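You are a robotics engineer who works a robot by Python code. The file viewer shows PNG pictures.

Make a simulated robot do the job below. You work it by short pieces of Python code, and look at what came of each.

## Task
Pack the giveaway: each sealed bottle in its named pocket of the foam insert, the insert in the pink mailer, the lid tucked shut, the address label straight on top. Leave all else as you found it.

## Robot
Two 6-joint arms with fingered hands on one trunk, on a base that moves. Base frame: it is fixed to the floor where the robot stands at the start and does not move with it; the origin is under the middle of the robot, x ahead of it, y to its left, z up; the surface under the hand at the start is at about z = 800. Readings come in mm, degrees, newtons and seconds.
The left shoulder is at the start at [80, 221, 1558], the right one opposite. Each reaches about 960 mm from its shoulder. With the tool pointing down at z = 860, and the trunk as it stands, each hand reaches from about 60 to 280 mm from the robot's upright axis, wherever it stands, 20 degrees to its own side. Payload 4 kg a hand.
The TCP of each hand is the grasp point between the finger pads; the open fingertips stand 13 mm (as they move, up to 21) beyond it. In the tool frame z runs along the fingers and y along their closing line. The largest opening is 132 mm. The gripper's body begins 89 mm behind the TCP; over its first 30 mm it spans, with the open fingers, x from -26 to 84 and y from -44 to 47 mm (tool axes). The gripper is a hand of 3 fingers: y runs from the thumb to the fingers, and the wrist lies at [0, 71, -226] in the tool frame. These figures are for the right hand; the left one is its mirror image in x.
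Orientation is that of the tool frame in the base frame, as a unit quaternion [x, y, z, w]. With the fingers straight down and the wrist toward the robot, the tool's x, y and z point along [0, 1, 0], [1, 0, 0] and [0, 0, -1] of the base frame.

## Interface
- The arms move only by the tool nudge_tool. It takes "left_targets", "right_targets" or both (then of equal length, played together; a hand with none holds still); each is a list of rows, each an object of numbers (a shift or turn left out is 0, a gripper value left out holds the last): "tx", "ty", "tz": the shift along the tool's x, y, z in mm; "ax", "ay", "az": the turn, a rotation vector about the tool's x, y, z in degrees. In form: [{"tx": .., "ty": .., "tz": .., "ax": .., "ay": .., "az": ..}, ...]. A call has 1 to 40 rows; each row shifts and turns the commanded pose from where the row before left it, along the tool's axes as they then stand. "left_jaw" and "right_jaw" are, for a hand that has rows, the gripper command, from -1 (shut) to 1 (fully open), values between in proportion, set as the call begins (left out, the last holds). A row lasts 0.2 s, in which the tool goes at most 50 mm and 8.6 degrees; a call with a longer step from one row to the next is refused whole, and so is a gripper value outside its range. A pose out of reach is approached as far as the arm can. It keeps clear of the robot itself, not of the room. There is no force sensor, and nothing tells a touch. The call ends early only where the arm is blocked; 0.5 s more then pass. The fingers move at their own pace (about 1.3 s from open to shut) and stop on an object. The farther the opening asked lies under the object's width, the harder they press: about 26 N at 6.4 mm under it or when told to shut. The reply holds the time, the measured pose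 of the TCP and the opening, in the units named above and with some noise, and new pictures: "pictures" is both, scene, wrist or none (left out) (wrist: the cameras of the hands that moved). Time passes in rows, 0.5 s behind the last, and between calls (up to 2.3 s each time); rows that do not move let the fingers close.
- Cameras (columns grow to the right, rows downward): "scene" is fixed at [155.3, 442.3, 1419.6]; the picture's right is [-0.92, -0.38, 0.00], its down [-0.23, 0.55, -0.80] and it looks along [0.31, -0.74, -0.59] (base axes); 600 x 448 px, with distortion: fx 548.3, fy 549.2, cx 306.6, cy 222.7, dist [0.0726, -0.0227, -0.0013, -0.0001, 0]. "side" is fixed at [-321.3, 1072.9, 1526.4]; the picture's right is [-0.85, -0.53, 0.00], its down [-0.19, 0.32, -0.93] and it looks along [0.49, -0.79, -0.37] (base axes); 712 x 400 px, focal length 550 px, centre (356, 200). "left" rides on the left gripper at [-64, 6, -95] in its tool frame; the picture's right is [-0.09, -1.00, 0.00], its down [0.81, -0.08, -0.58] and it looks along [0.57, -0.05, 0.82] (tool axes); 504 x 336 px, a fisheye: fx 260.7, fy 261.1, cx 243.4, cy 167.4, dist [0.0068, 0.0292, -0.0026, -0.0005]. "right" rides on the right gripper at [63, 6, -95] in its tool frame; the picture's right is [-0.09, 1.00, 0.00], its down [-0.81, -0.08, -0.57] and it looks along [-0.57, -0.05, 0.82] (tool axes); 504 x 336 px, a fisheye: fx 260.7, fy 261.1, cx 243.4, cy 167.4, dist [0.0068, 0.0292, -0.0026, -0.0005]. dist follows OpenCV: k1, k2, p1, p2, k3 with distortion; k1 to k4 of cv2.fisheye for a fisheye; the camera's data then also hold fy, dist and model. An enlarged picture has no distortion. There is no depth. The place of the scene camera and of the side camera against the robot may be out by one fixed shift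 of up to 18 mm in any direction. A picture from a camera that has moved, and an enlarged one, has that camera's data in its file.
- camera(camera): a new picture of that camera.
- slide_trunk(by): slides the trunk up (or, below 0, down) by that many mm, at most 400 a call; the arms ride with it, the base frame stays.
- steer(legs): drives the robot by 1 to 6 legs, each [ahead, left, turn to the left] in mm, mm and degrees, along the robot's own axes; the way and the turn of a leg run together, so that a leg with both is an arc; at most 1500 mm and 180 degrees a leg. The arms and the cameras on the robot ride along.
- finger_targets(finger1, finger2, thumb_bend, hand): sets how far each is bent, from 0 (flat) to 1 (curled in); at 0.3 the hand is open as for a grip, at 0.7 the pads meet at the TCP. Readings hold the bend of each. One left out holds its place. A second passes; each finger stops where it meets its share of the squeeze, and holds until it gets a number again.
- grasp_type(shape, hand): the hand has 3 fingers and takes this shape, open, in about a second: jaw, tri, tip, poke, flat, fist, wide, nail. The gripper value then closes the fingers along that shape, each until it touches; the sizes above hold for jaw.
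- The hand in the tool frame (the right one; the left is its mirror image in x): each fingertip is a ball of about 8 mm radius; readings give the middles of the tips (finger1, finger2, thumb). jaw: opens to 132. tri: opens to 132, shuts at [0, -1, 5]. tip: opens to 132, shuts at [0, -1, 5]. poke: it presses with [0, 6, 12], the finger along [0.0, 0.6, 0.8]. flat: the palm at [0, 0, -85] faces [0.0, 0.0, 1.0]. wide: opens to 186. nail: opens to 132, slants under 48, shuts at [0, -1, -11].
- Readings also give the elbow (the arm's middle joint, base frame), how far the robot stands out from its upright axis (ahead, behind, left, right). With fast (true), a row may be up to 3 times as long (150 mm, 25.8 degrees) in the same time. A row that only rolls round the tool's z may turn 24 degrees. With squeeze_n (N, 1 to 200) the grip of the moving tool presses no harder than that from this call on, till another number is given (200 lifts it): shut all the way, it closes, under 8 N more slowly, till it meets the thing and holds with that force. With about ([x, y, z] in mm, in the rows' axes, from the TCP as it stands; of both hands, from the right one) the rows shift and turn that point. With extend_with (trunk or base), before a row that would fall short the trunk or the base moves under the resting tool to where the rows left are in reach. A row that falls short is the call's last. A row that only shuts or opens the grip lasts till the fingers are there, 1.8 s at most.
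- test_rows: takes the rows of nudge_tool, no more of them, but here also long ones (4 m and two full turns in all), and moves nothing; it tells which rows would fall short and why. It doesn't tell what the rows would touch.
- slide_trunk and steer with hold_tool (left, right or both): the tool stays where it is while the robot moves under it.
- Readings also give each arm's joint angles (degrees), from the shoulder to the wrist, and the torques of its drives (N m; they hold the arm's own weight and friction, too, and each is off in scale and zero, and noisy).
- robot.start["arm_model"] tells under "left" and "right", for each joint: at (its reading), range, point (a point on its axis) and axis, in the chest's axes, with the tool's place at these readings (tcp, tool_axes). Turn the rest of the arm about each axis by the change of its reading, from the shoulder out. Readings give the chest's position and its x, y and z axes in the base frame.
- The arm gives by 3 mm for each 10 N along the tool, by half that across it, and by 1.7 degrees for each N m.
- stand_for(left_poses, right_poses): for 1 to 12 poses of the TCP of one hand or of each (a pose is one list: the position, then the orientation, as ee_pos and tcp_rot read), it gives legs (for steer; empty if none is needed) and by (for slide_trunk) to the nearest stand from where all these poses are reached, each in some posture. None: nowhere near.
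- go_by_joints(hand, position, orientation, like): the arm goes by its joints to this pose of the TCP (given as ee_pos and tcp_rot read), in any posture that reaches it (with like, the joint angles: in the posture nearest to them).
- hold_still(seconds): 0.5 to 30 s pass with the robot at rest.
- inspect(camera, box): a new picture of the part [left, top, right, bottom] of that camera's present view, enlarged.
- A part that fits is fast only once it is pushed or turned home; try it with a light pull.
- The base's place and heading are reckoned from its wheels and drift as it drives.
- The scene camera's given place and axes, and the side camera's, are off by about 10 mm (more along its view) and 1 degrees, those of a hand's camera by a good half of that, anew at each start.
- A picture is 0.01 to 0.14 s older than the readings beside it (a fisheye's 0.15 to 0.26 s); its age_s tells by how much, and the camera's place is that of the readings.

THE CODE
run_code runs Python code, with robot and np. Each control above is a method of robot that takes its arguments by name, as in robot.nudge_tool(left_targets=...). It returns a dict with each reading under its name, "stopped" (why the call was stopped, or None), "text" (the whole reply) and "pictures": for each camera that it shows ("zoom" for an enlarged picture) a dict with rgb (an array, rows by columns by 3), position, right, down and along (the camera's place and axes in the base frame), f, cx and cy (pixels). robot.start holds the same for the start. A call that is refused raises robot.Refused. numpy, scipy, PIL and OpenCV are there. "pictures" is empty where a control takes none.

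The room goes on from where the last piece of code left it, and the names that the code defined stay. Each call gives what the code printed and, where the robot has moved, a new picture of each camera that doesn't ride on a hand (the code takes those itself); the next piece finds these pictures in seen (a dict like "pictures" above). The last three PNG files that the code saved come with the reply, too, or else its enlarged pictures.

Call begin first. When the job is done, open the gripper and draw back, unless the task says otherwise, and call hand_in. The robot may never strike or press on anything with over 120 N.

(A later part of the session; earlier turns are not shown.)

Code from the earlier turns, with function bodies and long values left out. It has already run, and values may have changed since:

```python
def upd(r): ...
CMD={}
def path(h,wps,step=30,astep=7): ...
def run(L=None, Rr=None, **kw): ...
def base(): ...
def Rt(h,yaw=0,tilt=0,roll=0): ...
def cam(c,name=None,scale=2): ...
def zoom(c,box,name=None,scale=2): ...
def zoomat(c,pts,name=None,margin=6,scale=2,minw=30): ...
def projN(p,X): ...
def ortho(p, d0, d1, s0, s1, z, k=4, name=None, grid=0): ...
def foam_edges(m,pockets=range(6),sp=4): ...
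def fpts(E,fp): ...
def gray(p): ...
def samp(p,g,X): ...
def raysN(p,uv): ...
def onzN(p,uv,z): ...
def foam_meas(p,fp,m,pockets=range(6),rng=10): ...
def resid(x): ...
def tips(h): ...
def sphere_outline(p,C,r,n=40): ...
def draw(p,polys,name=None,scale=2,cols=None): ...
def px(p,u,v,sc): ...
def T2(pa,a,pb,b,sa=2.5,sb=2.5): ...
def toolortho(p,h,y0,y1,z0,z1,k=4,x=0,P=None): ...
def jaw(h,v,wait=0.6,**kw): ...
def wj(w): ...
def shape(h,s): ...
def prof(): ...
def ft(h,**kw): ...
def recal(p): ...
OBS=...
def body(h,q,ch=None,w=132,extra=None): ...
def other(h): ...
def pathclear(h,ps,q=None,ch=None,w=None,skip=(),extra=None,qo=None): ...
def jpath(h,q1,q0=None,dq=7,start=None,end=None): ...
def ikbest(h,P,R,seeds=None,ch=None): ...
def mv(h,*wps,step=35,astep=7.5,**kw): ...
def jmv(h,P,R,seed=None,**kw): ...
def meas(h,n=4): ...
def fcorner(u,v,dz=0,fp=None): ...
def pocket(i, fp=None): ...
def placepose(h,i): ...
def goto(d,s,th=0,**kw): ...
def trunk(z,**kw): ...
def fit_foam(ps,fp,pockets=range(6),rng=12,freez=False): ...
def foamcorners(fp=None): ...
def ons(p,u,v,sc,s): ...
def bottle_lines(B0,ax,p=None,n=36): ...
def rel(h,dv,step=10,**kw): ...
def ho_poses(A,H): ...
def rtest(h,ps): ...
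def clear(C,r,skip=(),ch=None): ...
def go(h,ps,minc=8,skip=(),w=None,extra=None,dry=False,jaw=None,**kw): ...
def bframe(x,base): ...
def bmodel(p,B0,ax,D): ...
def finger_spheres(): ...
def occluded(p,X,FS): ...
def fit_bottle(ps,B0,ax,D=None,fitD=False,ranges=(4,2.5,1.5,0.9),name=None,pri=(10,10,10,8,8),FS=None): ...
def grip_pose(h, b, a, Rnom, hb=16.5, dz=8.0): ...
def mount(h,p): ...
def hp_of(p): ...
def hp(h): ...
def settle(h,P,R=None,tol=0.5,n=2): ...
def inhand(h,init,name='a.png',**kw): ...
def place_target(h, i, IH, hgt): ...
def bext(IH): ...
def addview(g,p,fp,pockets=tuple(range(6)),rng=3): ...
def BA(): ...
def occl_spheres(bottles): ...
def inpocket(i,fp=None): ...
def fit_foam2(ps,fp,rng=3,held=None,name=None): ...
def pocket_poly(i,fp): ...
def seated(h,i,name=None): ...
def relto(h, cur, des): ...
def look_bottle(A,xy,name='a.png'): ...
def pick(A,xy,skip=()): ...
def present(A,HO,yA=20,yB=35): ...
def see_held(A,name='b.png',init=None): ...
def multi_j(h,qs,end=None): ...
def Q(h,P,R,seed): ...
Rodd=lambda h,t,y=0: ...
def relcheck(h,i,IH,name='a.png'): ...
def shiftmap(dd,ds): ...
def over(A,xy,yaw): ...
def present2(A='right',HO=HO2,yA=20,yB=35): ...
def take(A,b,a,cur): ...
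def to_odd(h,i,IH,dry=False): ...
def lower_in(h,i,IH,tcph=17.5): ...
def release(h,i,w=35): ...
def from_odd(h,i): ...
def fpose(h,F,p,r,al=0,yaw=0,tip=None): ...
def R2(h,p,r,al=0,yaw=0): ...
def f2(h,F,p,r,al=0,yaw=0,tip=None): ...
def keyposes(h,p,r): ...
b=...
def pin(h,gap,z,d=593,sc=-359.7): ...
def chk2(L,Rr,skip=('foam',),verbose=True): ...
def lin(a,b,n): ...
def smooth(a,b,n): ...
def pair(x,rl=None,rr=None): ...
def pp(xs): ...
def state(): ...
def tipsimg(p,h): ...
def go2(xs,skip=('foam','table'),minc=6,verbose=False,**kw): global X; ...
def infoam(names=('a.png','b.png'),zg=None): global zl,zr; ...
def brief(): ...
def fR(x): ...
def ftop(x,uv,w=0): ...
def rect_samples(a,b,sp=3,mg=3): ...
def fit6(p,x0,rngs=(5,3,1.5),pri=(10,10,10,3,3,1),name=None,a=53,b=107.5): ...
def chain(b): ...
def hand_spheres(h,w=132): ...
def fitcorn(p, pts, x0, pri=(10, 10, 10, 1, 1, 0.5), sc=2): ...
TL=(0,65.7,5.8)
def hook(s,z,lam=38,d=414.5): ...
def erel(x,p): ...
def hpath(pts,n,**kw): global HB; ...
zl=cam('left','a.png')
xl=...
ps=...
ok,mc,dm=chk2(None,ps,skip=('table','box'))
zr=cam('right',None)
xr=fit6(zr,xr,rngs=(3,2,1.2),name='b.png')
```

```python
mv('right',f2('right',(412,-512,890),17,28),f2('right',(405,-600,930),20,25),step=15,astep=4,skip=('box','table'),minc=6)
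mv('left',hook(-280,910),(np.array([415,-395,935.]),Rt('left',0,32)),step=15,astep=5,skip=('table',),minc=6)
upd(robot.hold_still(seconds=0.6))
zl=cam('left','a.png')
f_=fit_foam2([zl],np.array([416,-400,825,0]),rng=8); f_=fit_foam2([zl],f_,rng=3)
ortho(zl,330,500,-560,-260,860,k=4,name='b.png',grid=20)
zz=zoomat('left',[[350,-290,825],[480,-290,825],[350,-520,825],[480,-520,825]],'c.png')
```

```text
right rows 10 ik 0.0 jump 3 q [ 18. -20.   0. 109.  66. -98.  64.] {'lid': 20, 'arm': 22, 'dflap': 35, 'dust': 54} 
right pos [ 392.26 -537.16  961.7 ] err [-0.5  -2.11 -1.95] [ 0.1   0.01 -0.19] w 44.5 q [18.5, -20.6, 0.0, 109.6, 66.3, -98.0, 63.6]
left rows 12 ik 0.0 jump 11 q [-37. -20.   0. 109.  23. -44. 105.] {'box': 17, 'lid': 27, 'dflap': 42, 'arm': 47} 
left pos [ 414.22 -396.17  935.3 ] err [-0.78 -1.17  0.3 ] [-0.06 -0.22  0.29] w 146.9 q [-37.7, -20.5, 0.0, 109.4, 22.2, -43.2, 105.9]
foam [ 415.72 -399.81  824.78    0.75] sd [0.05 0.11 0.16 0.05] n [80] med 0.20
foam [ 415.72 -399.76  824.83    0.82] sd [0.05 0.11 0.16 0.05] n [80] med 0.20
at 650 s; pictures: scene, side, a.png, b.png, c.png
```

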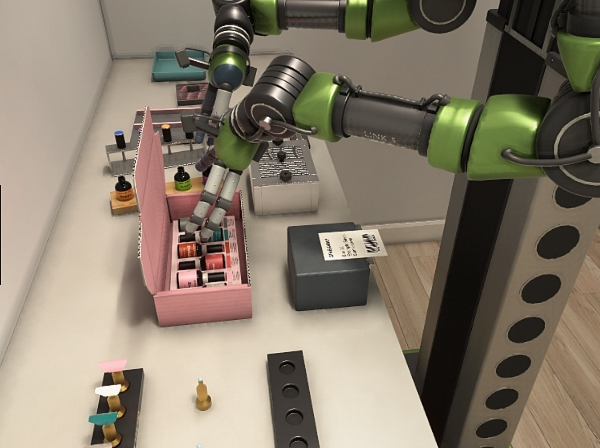

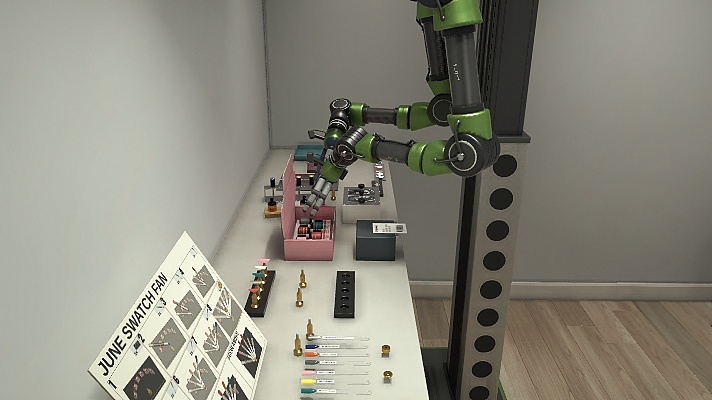

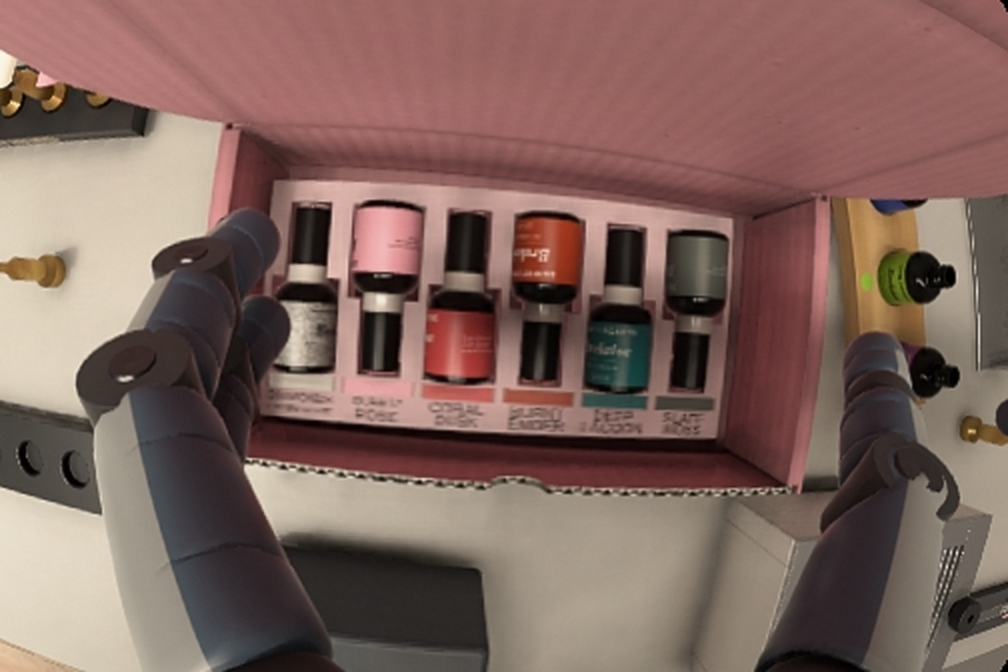

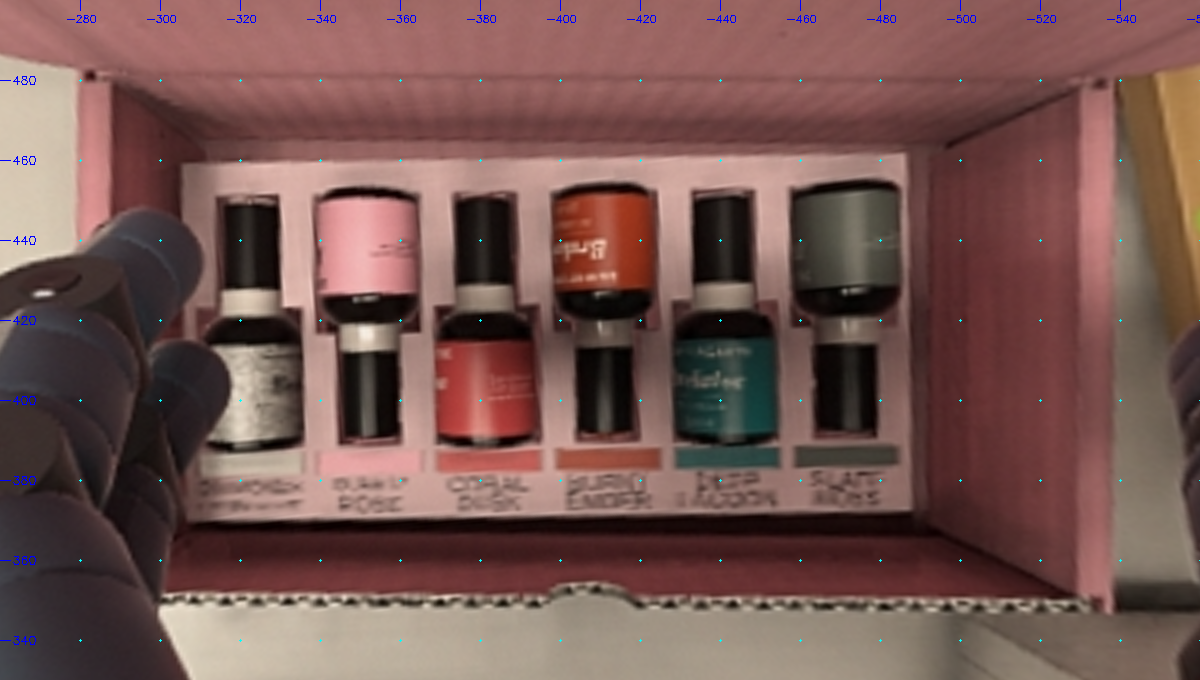

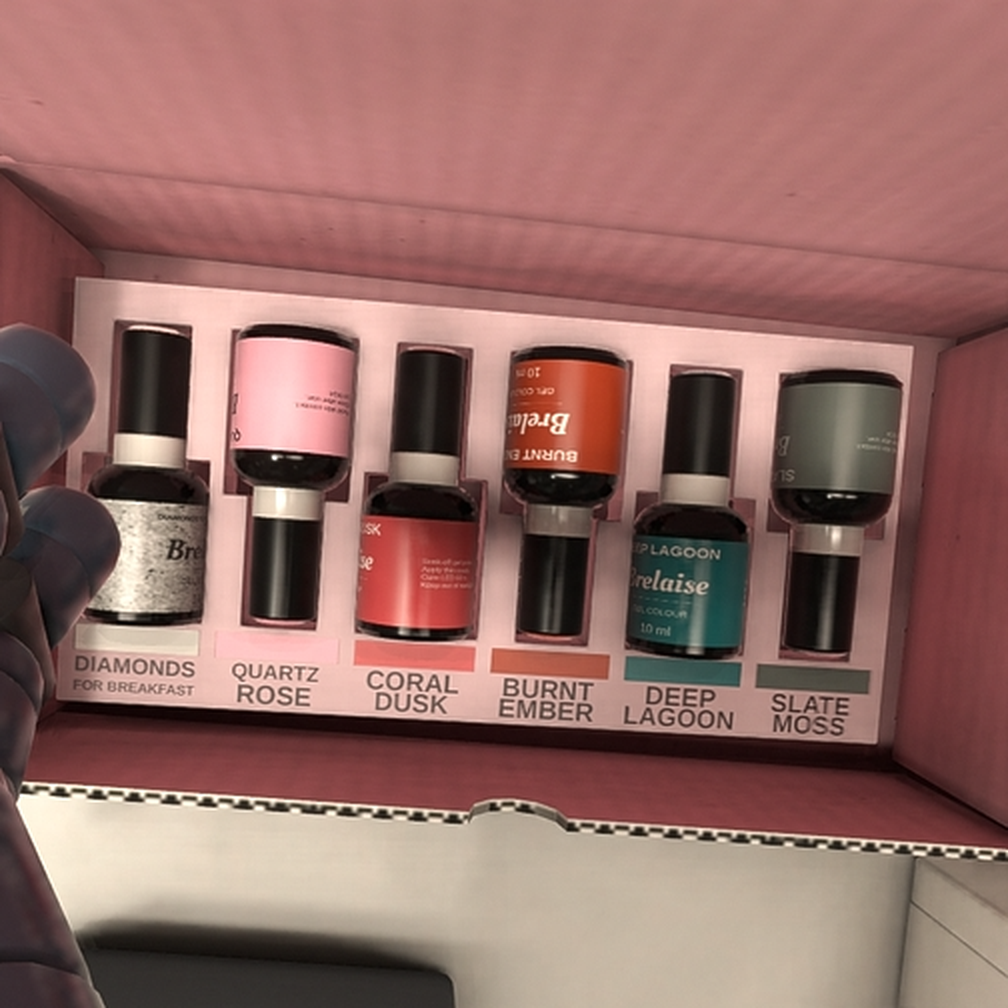

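```python
FP=f_.copy()
import dis
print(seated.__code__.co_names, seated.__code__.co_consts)
print(inpocket(4)); print([np.round(pocket(i),1) for i in range(6)])
for i in range(6):
    try: print(i,seated('left',i))
    except Exception as e: print(i,'ERR',e)
zz=zoomat('scene',[[350,-290,825],[480,-290,825],[350,-520,845],[480,-520,845]],'c.png')
```

```text
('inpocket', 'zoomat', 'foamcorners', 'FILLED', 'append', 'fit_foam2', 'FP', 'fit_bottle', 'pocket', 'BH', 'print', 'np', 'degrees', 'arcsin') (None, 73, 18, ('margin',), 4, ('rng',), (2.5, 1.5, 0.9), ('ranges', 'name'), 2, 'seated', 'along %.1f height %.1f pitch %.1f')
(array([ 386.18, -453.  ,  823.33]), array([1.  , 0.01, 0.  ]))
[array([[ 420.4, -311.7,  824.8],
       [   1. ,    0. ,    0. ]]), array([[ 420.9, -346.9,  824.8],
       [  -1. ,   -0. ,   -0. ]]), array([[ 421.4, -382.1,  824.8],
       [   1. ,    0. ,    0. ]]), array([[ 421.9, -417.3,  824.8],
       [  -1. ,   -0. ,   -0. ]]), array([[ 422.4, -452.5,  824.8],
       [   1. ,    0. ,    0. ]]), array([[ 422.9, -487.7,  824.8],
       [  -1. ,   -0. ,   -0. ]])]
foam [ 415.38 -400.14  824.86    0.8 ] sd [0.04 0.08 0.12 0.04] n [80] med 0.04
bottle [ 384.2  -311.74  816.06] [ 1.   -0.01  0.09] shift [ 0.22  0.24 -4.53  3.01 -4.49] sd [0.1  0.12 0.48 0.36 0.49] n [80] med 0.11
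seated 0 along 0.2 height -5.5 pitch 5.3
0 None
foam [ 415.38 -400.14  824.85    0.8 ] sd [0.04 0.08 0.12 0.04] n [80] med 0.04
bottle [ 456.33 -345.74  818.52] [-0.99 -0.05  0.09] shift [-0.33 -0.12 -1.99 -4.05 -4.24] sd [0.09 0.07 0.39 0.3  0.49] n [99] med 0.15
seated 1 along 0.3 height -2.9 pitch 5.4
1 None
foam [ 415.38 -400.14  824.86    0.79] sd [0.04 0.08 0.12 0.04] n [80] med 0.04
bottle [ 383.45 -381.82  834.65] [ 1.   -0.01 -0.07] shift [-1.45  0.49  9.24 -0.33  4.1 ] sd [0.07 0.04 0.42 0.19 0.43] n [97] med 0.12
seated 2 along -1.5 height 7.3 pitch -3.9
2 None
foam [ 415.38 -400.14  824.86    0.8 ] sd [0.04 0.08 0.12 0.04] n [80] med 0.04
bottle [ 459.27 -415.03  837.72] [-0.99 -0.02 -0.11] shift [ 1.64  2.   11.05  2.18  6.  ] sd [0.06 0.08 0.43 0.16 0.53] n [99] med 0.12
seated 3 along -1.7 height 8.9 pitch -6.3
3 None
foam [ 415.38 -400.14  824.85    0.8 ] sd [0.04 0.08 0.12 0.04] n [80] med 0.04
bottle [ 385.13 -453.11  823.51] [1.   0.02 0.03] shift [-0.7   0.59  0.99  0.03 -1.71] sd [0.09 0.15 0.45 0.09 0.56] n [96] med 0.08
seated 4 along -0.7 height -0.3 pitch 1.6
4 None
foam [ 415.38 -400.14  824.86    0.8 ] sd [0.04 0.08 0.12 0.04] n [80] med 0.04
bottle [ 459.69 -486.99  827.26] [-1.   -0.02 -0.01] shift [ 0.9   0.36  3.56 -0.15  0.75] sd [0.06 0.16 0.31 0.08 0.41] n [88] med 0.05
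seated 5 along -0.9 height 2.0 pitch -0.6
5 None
at 650 s; pictures: c.png
```

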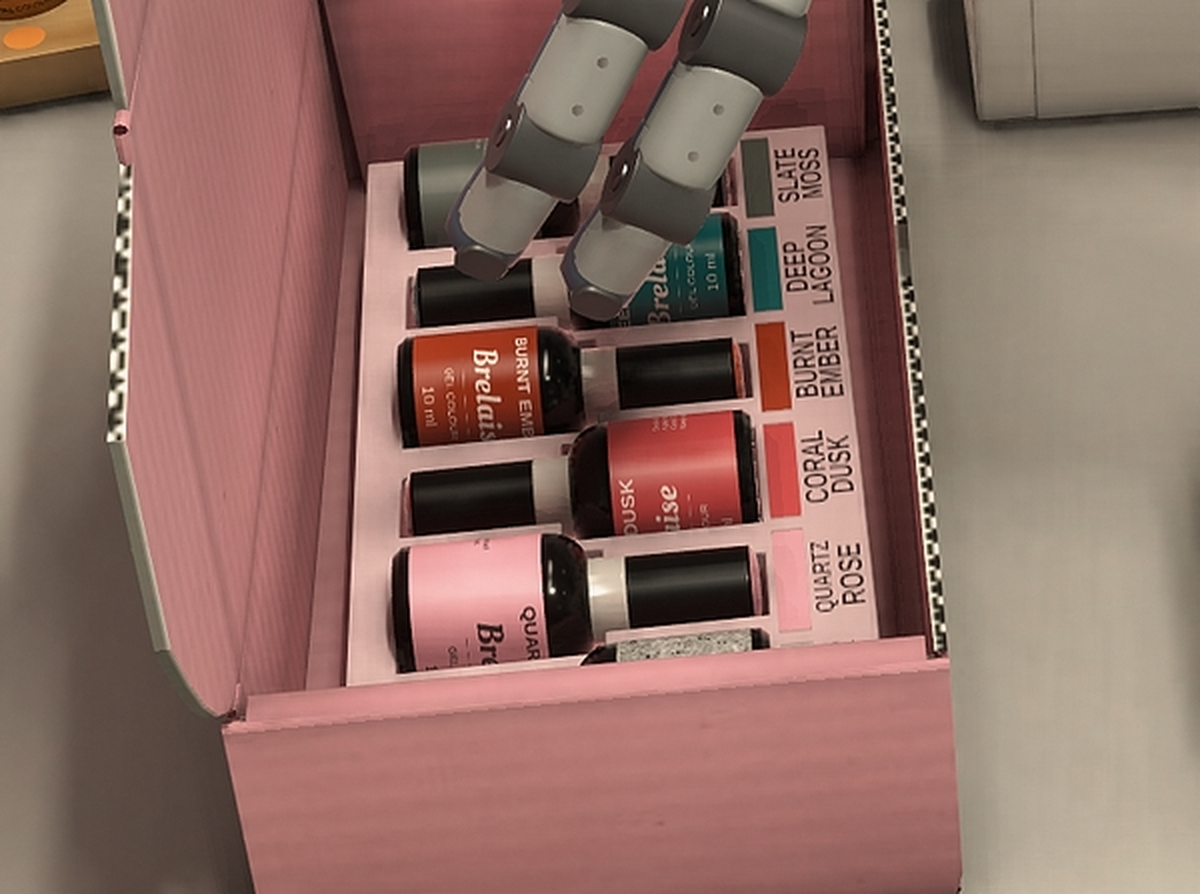

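```python
FP=np.array([415.4,-400.1,824.8,0.8])
OBS['box']=((348,483),(-538,-279),(798,861)); OBS['lid']=((479,485),(-525,-291),(858,1040)); OBS['dflap']=((479,485),(-577,-239),(858,975))
mv('left',f2('left',(414.6,-350,920),28,22,tip=TL),step=15,astep=5,skip=('table',),minc=6)
ft('left',finger1=0.35,finger2=0.35,thumb_bend=0.9); upd(robot.hold_still(seconds=1.5)); state()
mv('right',f2('right',(410,-552,885),17,38),f2('right',(410,-551,843),17,38),f2('right',(410,-545.5,843),17,38),step=10,astep=4,skip=('box','table'),minc=6)
mv('left',f2('left',(414.6,-359,850),28,22,tip=TL),step=12,astep=5,skip=('table','box'),minc=6)
upd(robot.hold_still(seconds=0.6)); state()
zl=cam('left','a.png'); f_=fit_foam2([zl],FP,rng=4)
P,R=hp_of(zl); print('balls rel foam',[np.round(P+R@np.array([sx,65.7,5.8])-f_[:3],1) for sx in(-12,12)])
```

```text
left rows 5 ik 0.0 jump 10 q [-21. -22.   0. 107.  64. -57.  70.] {'arm': 15, 'lid': 43, 'dflap': 43, 'box': 46} 
left pos [ 400.71 -409.1   947.  ] err [ 0.19 -0.35  0.52] [ 0.01 -0.13 -0.06] w 146.9 q [-21.5, -22.2, 0.0, 107.5, 63.6, -56.0, 70.2]
{'finger1': 0.35, 'finger2': 0.35, 'thumb_bend': 0.9} [0.35, 0.35, 0.76] [[-12.4, 66.1, 5.3], [12.0, 65.7, 5.1], [0.3, 4.8, -1.4]]
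left [0.35, 0.35, 0.9] [[425.9, -349.9, 926.6], [404.2, -350.1, 915.4], [397.4, -387.6, 953.6]] tq [-0.99, 2.47, 0.04, 7.9, 0.65, 0.28, -0.13]
right [0.3, 0.3, 0.92] [[415.2, -602.0, 932.2], [392.5, -602.3, 923.9], [389.5, -562.0, 968.2]] tq [1.05, 3.03, 0.13, 7.46, 0.77, 0.13, -0.2]
right rows 11 ik 0.0 jump 3 q [ 15. -13.   0.  84.  76. -97.  53.] {'wood': 19, 'dflap': 28, 'openb': 36, 'lid': 41} 
right pos [ 395.33 -490.51  889.1 ] err [-0.2  -0.25 -1.24] [-0.17  0.3  -0.18] w 44.5 q [14.9, -13.2, 0.0, 85.0, 75.4, -96.8, 52.6]
left rows 6 ik 0.0 jump 3 q [-23. -18.   0.  93.  71. -51.  58.] {'arm': 36, 'lid': 46, 'dflap': 46, 'printer': 57} 
left pos [ 401.69 -418.75  876.4 ] err [ 1.17 -1.   -0.08] [ 0.04 -0.02 -0.07] w 38.6 q [-23.3, -18.7, 0.0, 92.8, 71.1, -49.9, 58.3]
left [0.35, 0.35, 0.9] [[426.6, -359.4, 856.2], [404.9, -359.6, 845.0], [398.3, -397.0, 883.2]] tq [-1.02, 2.45, 0.25, 7.88, 0.56, 0.13, -0.13]
right [0.3, 0.3, 0.92] [[421.2, -546.0, 845.4], [398.0, -546.4, 838.4], [395.1, -516.5, 890.4]] tq [0.73, 4.67, 0.49, 6.86, 0.72, -0.12, -0.21]
foam [ 416.37 -401.23  824.47    0.9 ] sd [0.06 0.08 0.1  0.05] n [59] med 0.11
balls rel foam [array([10. , 41.4, 30.6]), array([-11.2,  41.4,  19.3])]
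at 659 s; pictures: scene, side, a.png
```

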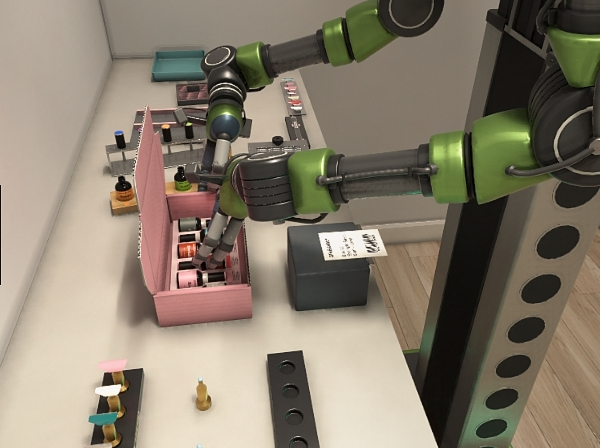

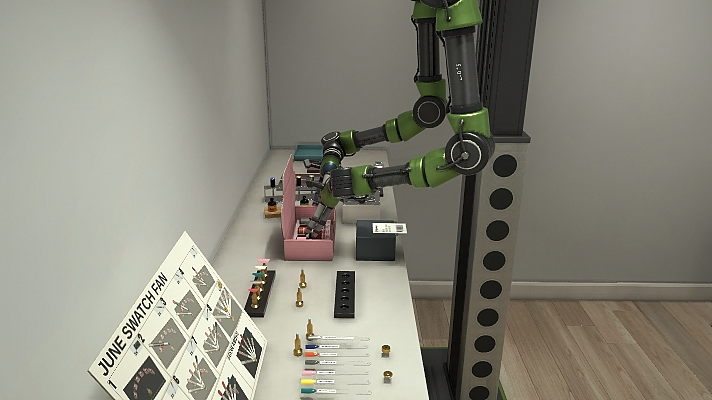

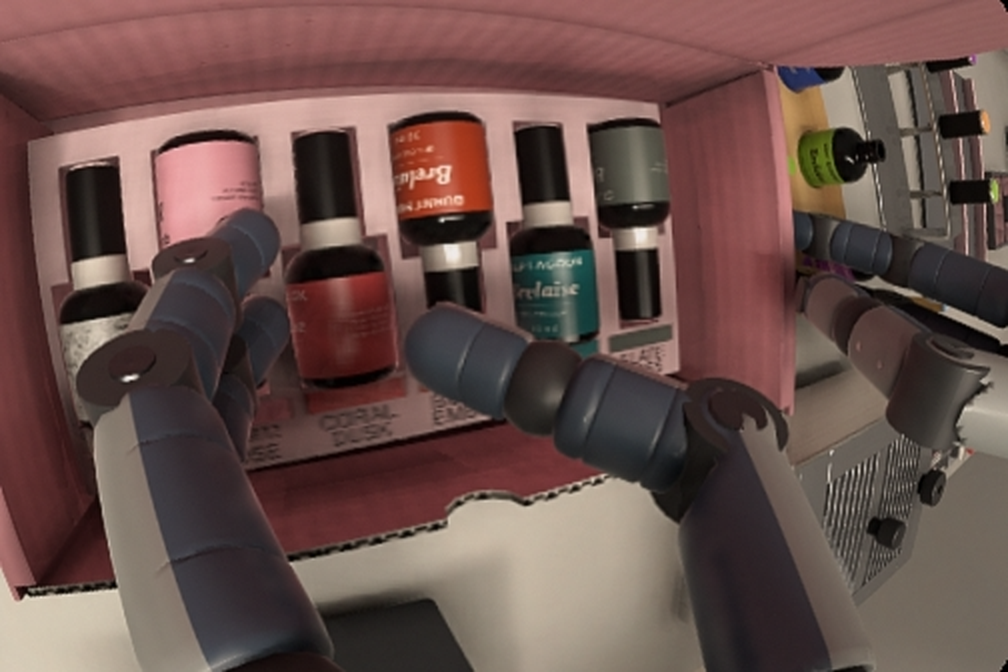

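```python
rel('left',[0,0,12],step=6); rel('left',[27,-37.2,0],step=12); upd(robot.hold_still(seconds=0.4))
rel('left',[0,0,-14],step=5); upd(robot.hold_still(seconds=0.5))
def ballrel(name='a.png'):
    global zl,f_
    zl=cam('left',name); f_=fit_foam2([zl],f_,rng=5); f_=fit_foam2([zl],f_,rng=2.5)
    P,R=hp_of(zl); b=P+R@np.array([12,65.7,5.8])-f_[:3]; print('near ball rel foam',b.round(1)); return b
b=ballrel()
rel('left',np.array([16,4.5,10])-b,step=3); upd(robot.hold_still(seconds=0.5)); b=ballrel(); state()
```

```text
left pos [ 400.16 -418.75  888.6 ] err [-0.36 -1.    0.12] [ 0.13 -0.03  0.06] w 38.6 q [-23.3, -19.4, 0.0, 95.6, 69.5, -50.6, 60.8]
left pos [ 427.6  -454.62  888.9 ] err [0.08 0.33 0.42] [0.16 0.07 0.05] w 38.6 q [-28.3, -13.5, 0.0, 91.1, 67.8, -46.6, 65.0]
Traceback (most recent call last):
  File "code133", line 1, in <module>
    rel('left',[0,0,12],step=6); rel('left',[27,-37.2,0],step=12); upd(robot.hold_still(seconds=0.4))
                                                                       ~~~~~~~~~~~~~~~~^^^^^^^^^^^^^
Refused: 0.4 is not a number from 0.5 to 30
at 661 s; pictures: scene, side
```

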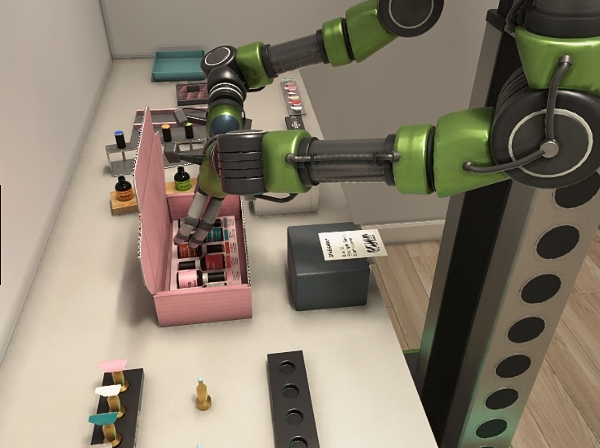

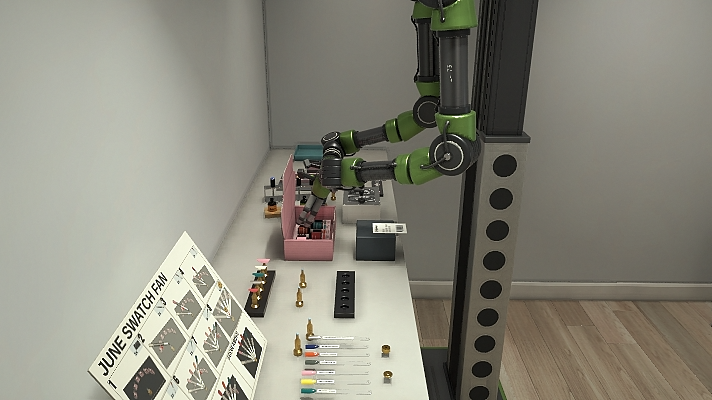

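```python
def shiftp(h,dv): return (CMD[h][0]+np.array(dv,float),CMD[h][1])
print(chk2([shiftp('left',[0,0,-10]),shiftp('left',[0,0,-22]),shiftp('left',[0,-11,-22])],None,skip=('table','box')))
```

```text
left {'lid': 19, 'dflap': 19, 'printer': 61, 'dust': 87}
ik 0.0 hands apart 2 | every row is in reach
left fingertips at the last pose, as now bent (base frame): [[599.0, -109.0, 846.0], [581.0, -120.0, 835.0], [595.0, -156.0, 872.0]]
(True, 18.82593692485068, np.float64(2.4022715705040127))
at 661 s; pictures: scene, side
```

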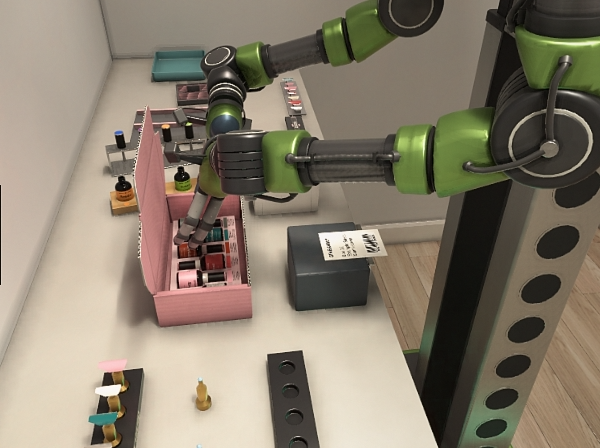

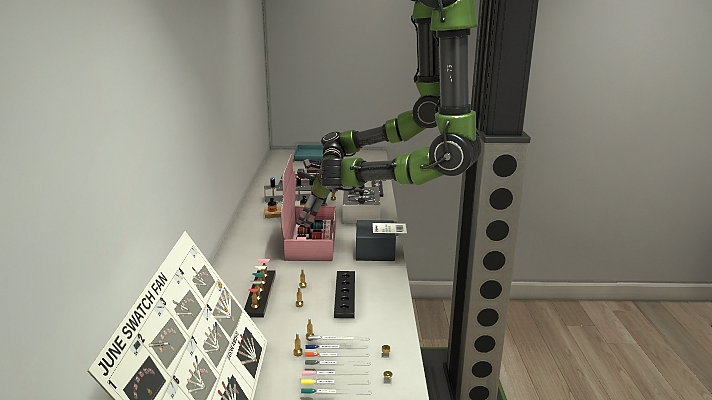

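```python
P,R=CMD['left']; Bc=P+R@np.array(TL)
L=path('left',[f2('left',Bc,28,30,tip=TL)],5,2); Rr=path('right',[f2('right',(410,-545.8,843),17,46)],5,2)
n=max(len(L),len(Rr)); L+= [L[-1]]*(n-len(L)); Rr+=[Rr[-1]]*(n-len(Rr))
ok,mc,dm=chk2(L,Rr,skip=('table','box')); assert ok and mc>6 and dm>5
run(L,Rr)
print(chk2([shiftp('left',[0,0,-22]),shiftp('left',[0,-11,-22])],None,skip=('table','box'),verbose=False))
rel('left',[0,0,-13],step=5); upd(robot.hold_still(seconds=0.5))
def ballrel(name='a.png'):
    global zl,f_
    zl=cam('left',name); f_=fit_foam2([zl],f_,rng=5); f_=fit_foam2([zl],f_,rng=2.5)
    P,R=hp_of(zl); b=P+R@np.array([12,65.7,5.8])-f_[:3]; print('near ball rel foam',b.round(1)); return b
b=ballrel()
rel('left',np.array([16,4.5,10])-b,step=3); upd(robot.hold_still(seconds=0.5)); b=ballrel(); state()
```

```text
left {'lid': 19, 'dflap': 19, 'printer': 80, 'dust': 102}
right {'wood': 23, 'dflap': 26, 'openb': 33, 'dust': 41}
ik 0.0 hands apart 13 | every row is in reach
left fingertips at the last pose, as now bent (base frame): [[593.0, -100.0, 868.0], [575.0, -111.0, 857.0], [585.0, -143.0, 898.0]]
right fingertips at the last pose, as now bent (base frame): [[645.0, -243.0, 846.0], [626.0, -256.0, 839.0], [610.0, -239.0, 893.0]]
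(True, 21.11017336870987, np.float64(22.57478795354872))
left pos [ 424.55 -452.14  881.8 ] err [ 0.73 -1.95 -0.64] [0.13 0.13 0.02] w 38.6 q [-22.1, -12.7, 0.0, 85.5, 80.2, -55.5, 51.4]
foam [ 415.82 -400.75  824.9     0.88] sd [0.05 0.21 0.15 0.05] n [51] med 0.12
foam [ 415.76 -400.7   824.85    0.91] sd [0.06 0.22 0.15 0.06] n [52] med 0.14
near ball rel foam [16.4  3.3 17.7]
left pos [ 425.14 -449.1   875.5 ] err [ 1.68 -0.11  0.72] [ 0.29  0.07 -0.08] w 38.6 q [-21.7, -12.5, 0.0, 84.2, 80.7, -55.6, 50.0]
foam [ 414.63 -401.6   826.14    0.91] sd [0.06 0.19 0.15 0.06] n [50] med 0.11
foam [ 414.65 -402.04  826.17    0.93] sd [0.06 0.36 0.15 0.06] n [47] med 0.13
near ball rel foam [15.2  6.5 12.2]
left [0.35, 0.35, 0.9] [[452.4, -394.4, 848.6], [430.9, -396.2, 836.7], [421.9, -426.8, 879.8]] tq [-0.73, 4.0, 0.02, 5.79, 0.49, 0.19, -0.04]
right [0.3, 0.3, 0.92] [[420.4, -547.2, 846.9], [397.3, -547.6, 839.6], [392.8, -525.3, 895.1]] tq [0.97, 5.49, 0.05, 6.67, 0.8, -0.23, -0.19]
at 666 s; pictures: scene, side, a.png
```

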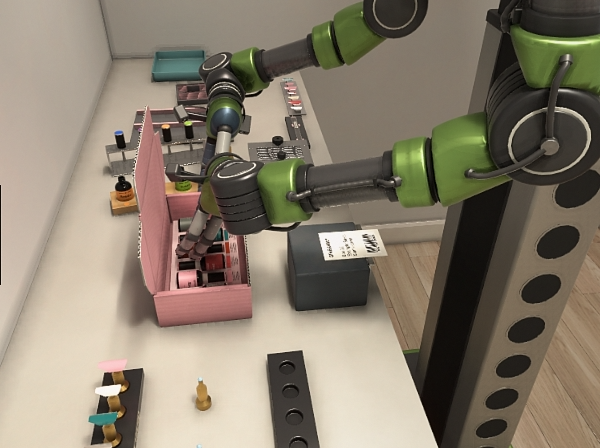

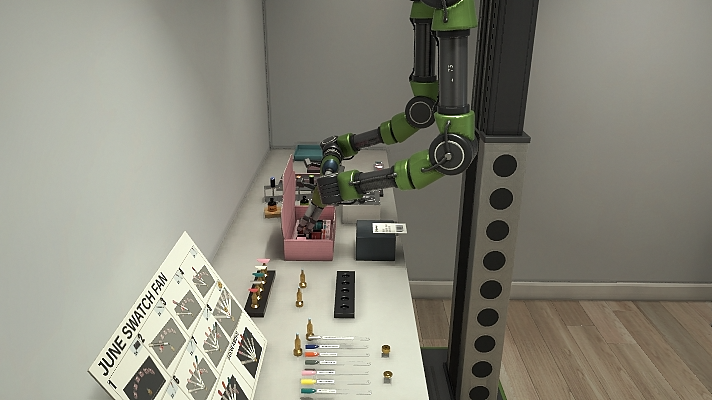

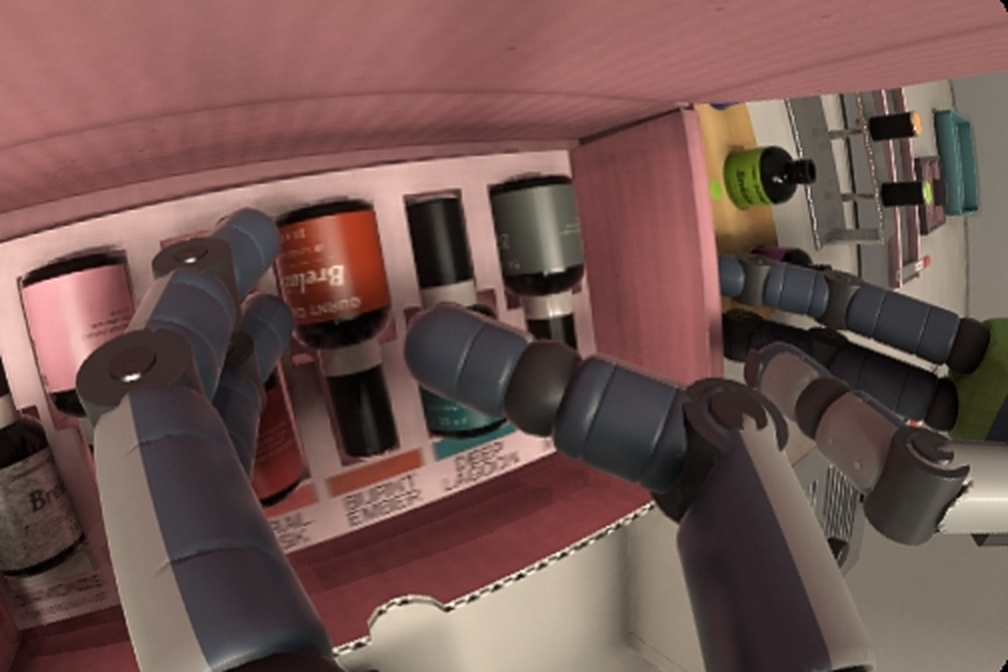

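```python
rel('left',[0,-6,0.8],step=1.5); upd(robot.hold_still(seconds=0.5)); b=ballrel(); state()
rel('left',[0,-5,0],step=1.5); upd(robot.hold_still(seconds=0.5)); b=ballrel(); state()
ortho(zl,330,500,-560,-260,860,k=4,name='b.png',grid=20)
```

```text
left pos [ 423.48 -456.54  874.5 ] err [ 0.02 -1.55 -1.08] [ 0.11 -0.01 -0.07] w 38.6 q [-23.2, -12.2, 0.0, 83.9, 80.8, -54.3, 50.5]
foam [ 415.6  -400.9   826.68    1.11] sd [0.06 0.17 0.14 0.05] n [53] med 0.11
foam [ 415.61 -400.57  826.72    1.08] sd [0.06 0.2  0.15 0.06] n [51] med 0.11
near ball rel foam [14.9 -0.8 11.5]
left [0.35, 0.34, 0.9] [[452.7, -399.7, 848.4], [432.0, -397.4, 835.3], [422.2, -432.1, 879.6]] tq [-2.1, 3.05, 0.15, 6.13, 0.6, -0.08, 0.08]
right [0.3, 0.3, 0.92] [[420.7, -547.1, 847.3], [397.6, -547.6, 840.0], [393.1, -525.1, 895.5]] tq [0.58, 5.42, 0.15, 5.82, 0.75, -0.21, -0.2]
left pos [ 423.55 -460.23  877.  ] err [ 0.1  -0.24  1.42] [0.37 0.07 0.06] w 38.6 q [-23.9, -12.0, 0.0, 84.1, 80.7, -53.5, 51.0]
foam [ 415.54 -401.71  824.54    0.42] sd [0.06 0.32 0.15 0.06] n [43] med 0.11
foam [ 415.59 -401.37  824.46    0.5 ] sd [0.06 0.22 0.14 0.06] n [49] med 0.09
near ball rel foam [16.4 -4.6 11.4]
left [0.35, 0.37, 0.9] [[453.0, -405.5, 848.0], [429.6, -408.8, 838.9], [422.4, -437.7, 879.3]] tq [-1.14, 4.93, 0.27, 7.13, 0.72, -0.1, -0.12]
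right [0.3, 0.3, 0.92] [[421.4, -545.9, 846.5], [398.3, -546.4, 839.3], [393.9, -524.0, 894.8]] tq [0.69, 4.98, 0.33, 6.2, 0.85, -0.27, -0.21]
at 670 s; pictures: scene, side, a.png, b.png
```

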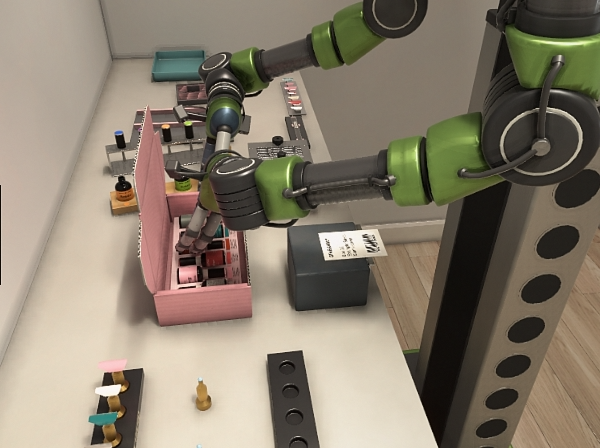

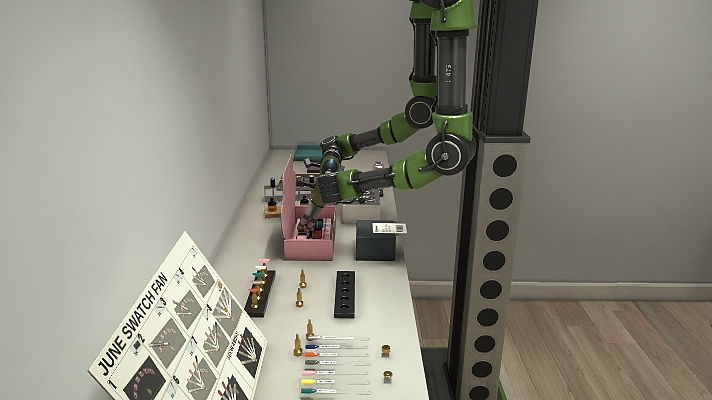

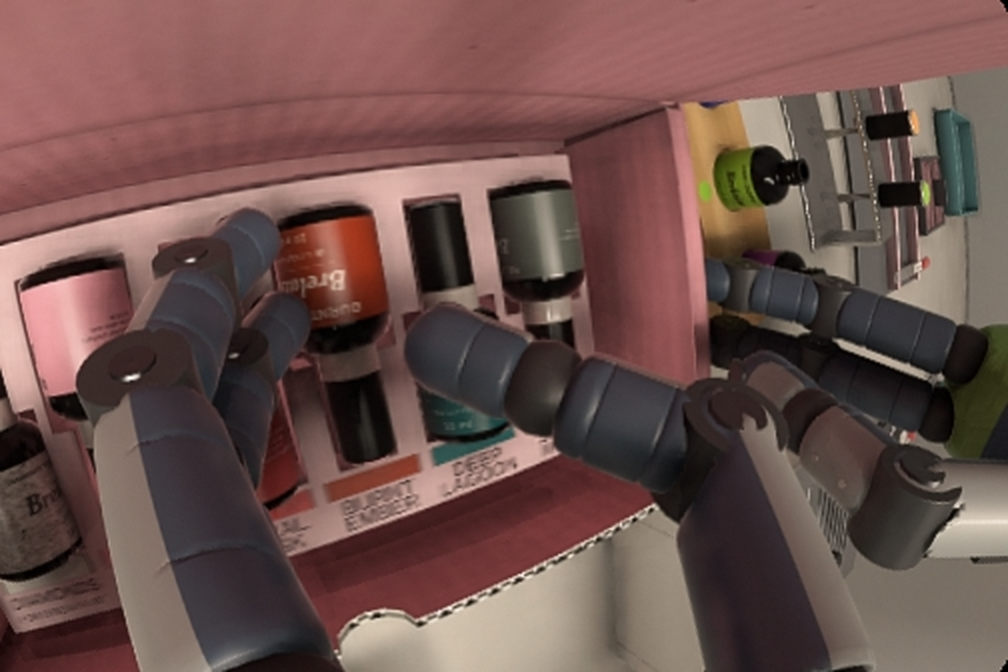

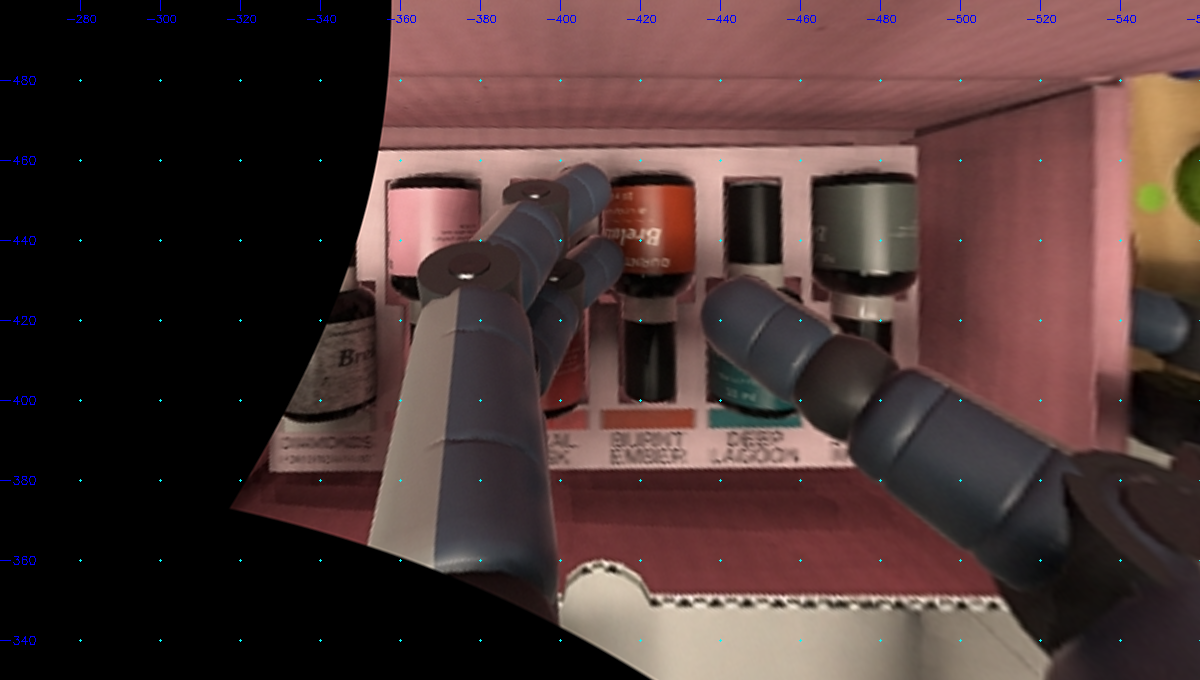

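```python
rel('left',[-2,3,8],step=3); ft('left',finger1=0.3,finger2=0.3); rel('left',[-12,5,50],step=15)
rel('right',[0,-6,0],step=3); ft('right',finger1=0.3,finger2=0.3)
mv('right',f2('right',(408,-556,885),17,40),f2('right',(405,-620,940),22,20),step=15,astep=5,skip=('box','table'),minc=6)
ft('left',thumb_bend=0.3)
mv('left',(np.array([415,-420,935.]),Rt('left',0,32)),step=15,astep=5,skip=('table',),minc=6)
upd(robot.hold_still(seconds=1.0))
zl=cam('left','a.png')
f_=fit_foam2([zl],np.array([415.5,-411,825,0.3]),rng=6); f_=fit_foam2([zl],f_,rng=3)
ortho(zl,330,500,-560,-260,860,k=4,name='b.png',grid=20)
```

```text
left pos [ 421.03 -457.84  884.1 ] err [-0.43 -0.85  0.52] [ 0.05  0.13 -0.12] w 38.6 q [-23.5, -12.8, 0.0, 85.9, 80.2, -54.3, 52.0]
{'finger1': 0.3, 'finger2': 0.3} [0.3, 0.27, 0.9] [[-12.2, 74.4, 4.6], [11.6, 76.8, 3.2], [-0.1, 17.2, -15.0]]
left pos [ 410.74 -452.43  933.1 ] err [ 1.28 -0.44 -0.48] [ 0.09  0.23 -0.14] w 45.8 q [-23.5, -17.2, 0.0, 98.2, 74.8, -55.9, 61.6]
right pos [ 393.77 -504.83  895.9 ] err [ 0.35 -0.84 -1.33] [ 0.11 -0.09  0.23] w 44.1 q [20.6, -9.4, 0.0, 77.8, 78.9, -106.6, 48.9]
{'finger1': 0.3, 'finger2': 0.3} [0.3, 0.3, 0.92] [[12.1, 74.0, 5.0], [-12.1, 74.4, 4.8], [0.0, 19.8, -16.9]]
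right rows 8 ik 0.0 jump 5 q [ 19. -21.   0. 113.  62. -97.  63.] {'arm': 18, 'wood': 29, 'dflap': 34, 'openb': 36} 
right pos [ 392.76 -552.52  968.8 ] err [-0.99 -0.34  0.98] [-0.    0.14  0.03] w 44.1 q [19.7, -22.3, 0.0, 113.6, 62.3, -97.3, 62.6]
{'thumb_bend': 0.3} [0.3, 0.3, 0.31] [[-12.2, 74.4, 4.6], [11.6, 73.5, 5.2], [0.1, -71.3, 4.8]]
left rows 7 ik 0.0 jump 9 q [-41. -17.   0. 107.  19. -43. 111.] {'box': 26, 'arm': 31, 'lid': 32, 'dflap': 32} 
left pos [ 414.48 -420.3   935.7 ] err [-0.52 -0.3   0.7 ] [-0.09  0.31 -0.36] w 134.3 q [-41.5, -18.0, 0.0, 107.7, 18.6, -43.0, 111.2]
foam [  423.7  -1099.17   825.37     0.72] sd [  9117.13 725766.24      0.21      0.05] n [59] med 0.19
Traceback (most recent call last):
  File "code137", line 8, in <module>
    f_=fit_foam2([zl],np.array([415.5,-411,825,0.3]),rng=6); f_=fit_foam2([zl],f_,rng=3)
                                                                ~~~~~~~~~^^^^^^^^^^^^^^^
  File "code62", line 20, in fit_foam2
    s=least_squares(res,f); sd=np.sqrt(np.diag(np.linalg.inv(s.jac.T@s.jac)))
  File "code62", line 18, in res
    P,N=fpts(E,x); r=np.concatenate([((onzN(p,uv[ok],x[2])-P[ok])*N[ok]).sum(1) for p,ok,uv in M])/0.3
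                                       ~~~~^^^^^^^^^^^^^^^
  File "code19", line 31, in onzN
    d=raysN(p,uv); return p['position']+d*((z-p['position'][2])/d[:,2])[:,None]
                                                                ~^^^^^
IndexError: too many indices for array: array is 1-dimensional, but 2 were indexed
at 682 s; pictures: scene, side, a.png
```

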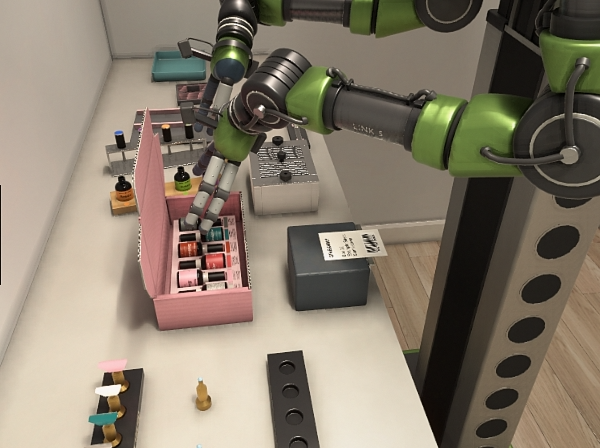

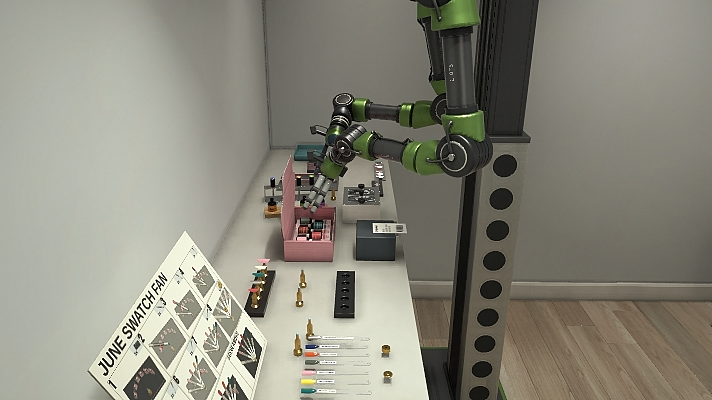

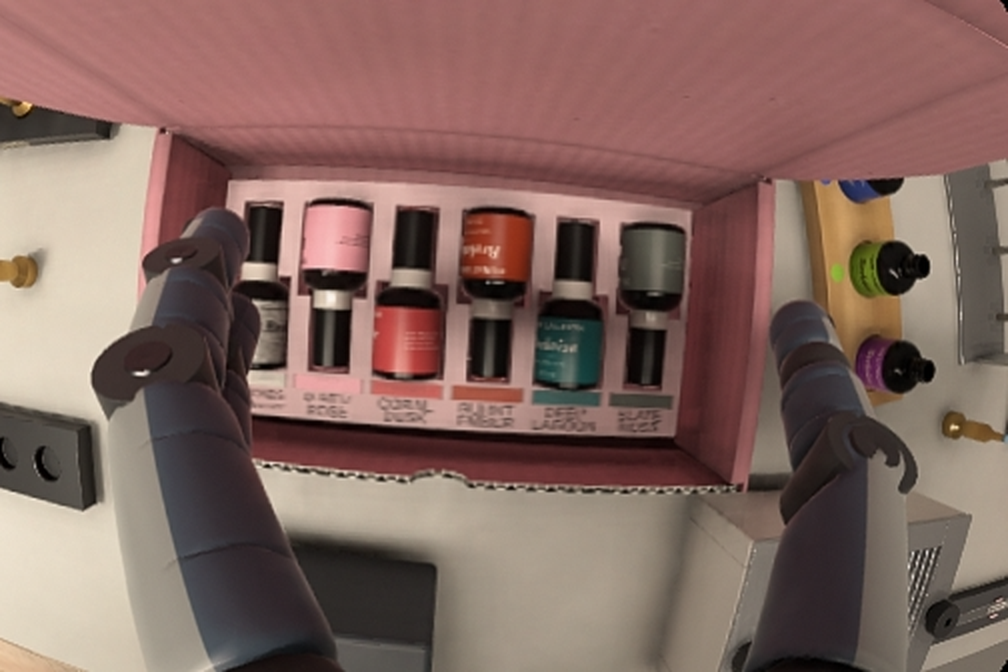

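```python
ortho(zl,330,500,-560,-260,860,k=4,name='a.png',grid=20); ortho(zl,330,500,-560,-260,825,k=4,name='b.png',grid=20)
for s0 in (-398,-401,-404):
    try: fit_foam2([zl],np.array([415.5,s0,825,0.7]),rng=4)
    except Exception as e: print(e)
```

```text
foam [ 415.   -401.74  825.3     0.65] sd [0.05 0.14 0.21 0.05] n [74] med 0.18
foam [ 415.   -401.74  825.3     0.65] sd [0.05 0.14 0.21 0.05] n [74] med 0.18
foam [ 415.   -401.74  825.3     0.65] sd [0.05 0.14 0.21 0.05] n [74] med 0.18
at 682 s; pictures: a.png, b.png
```

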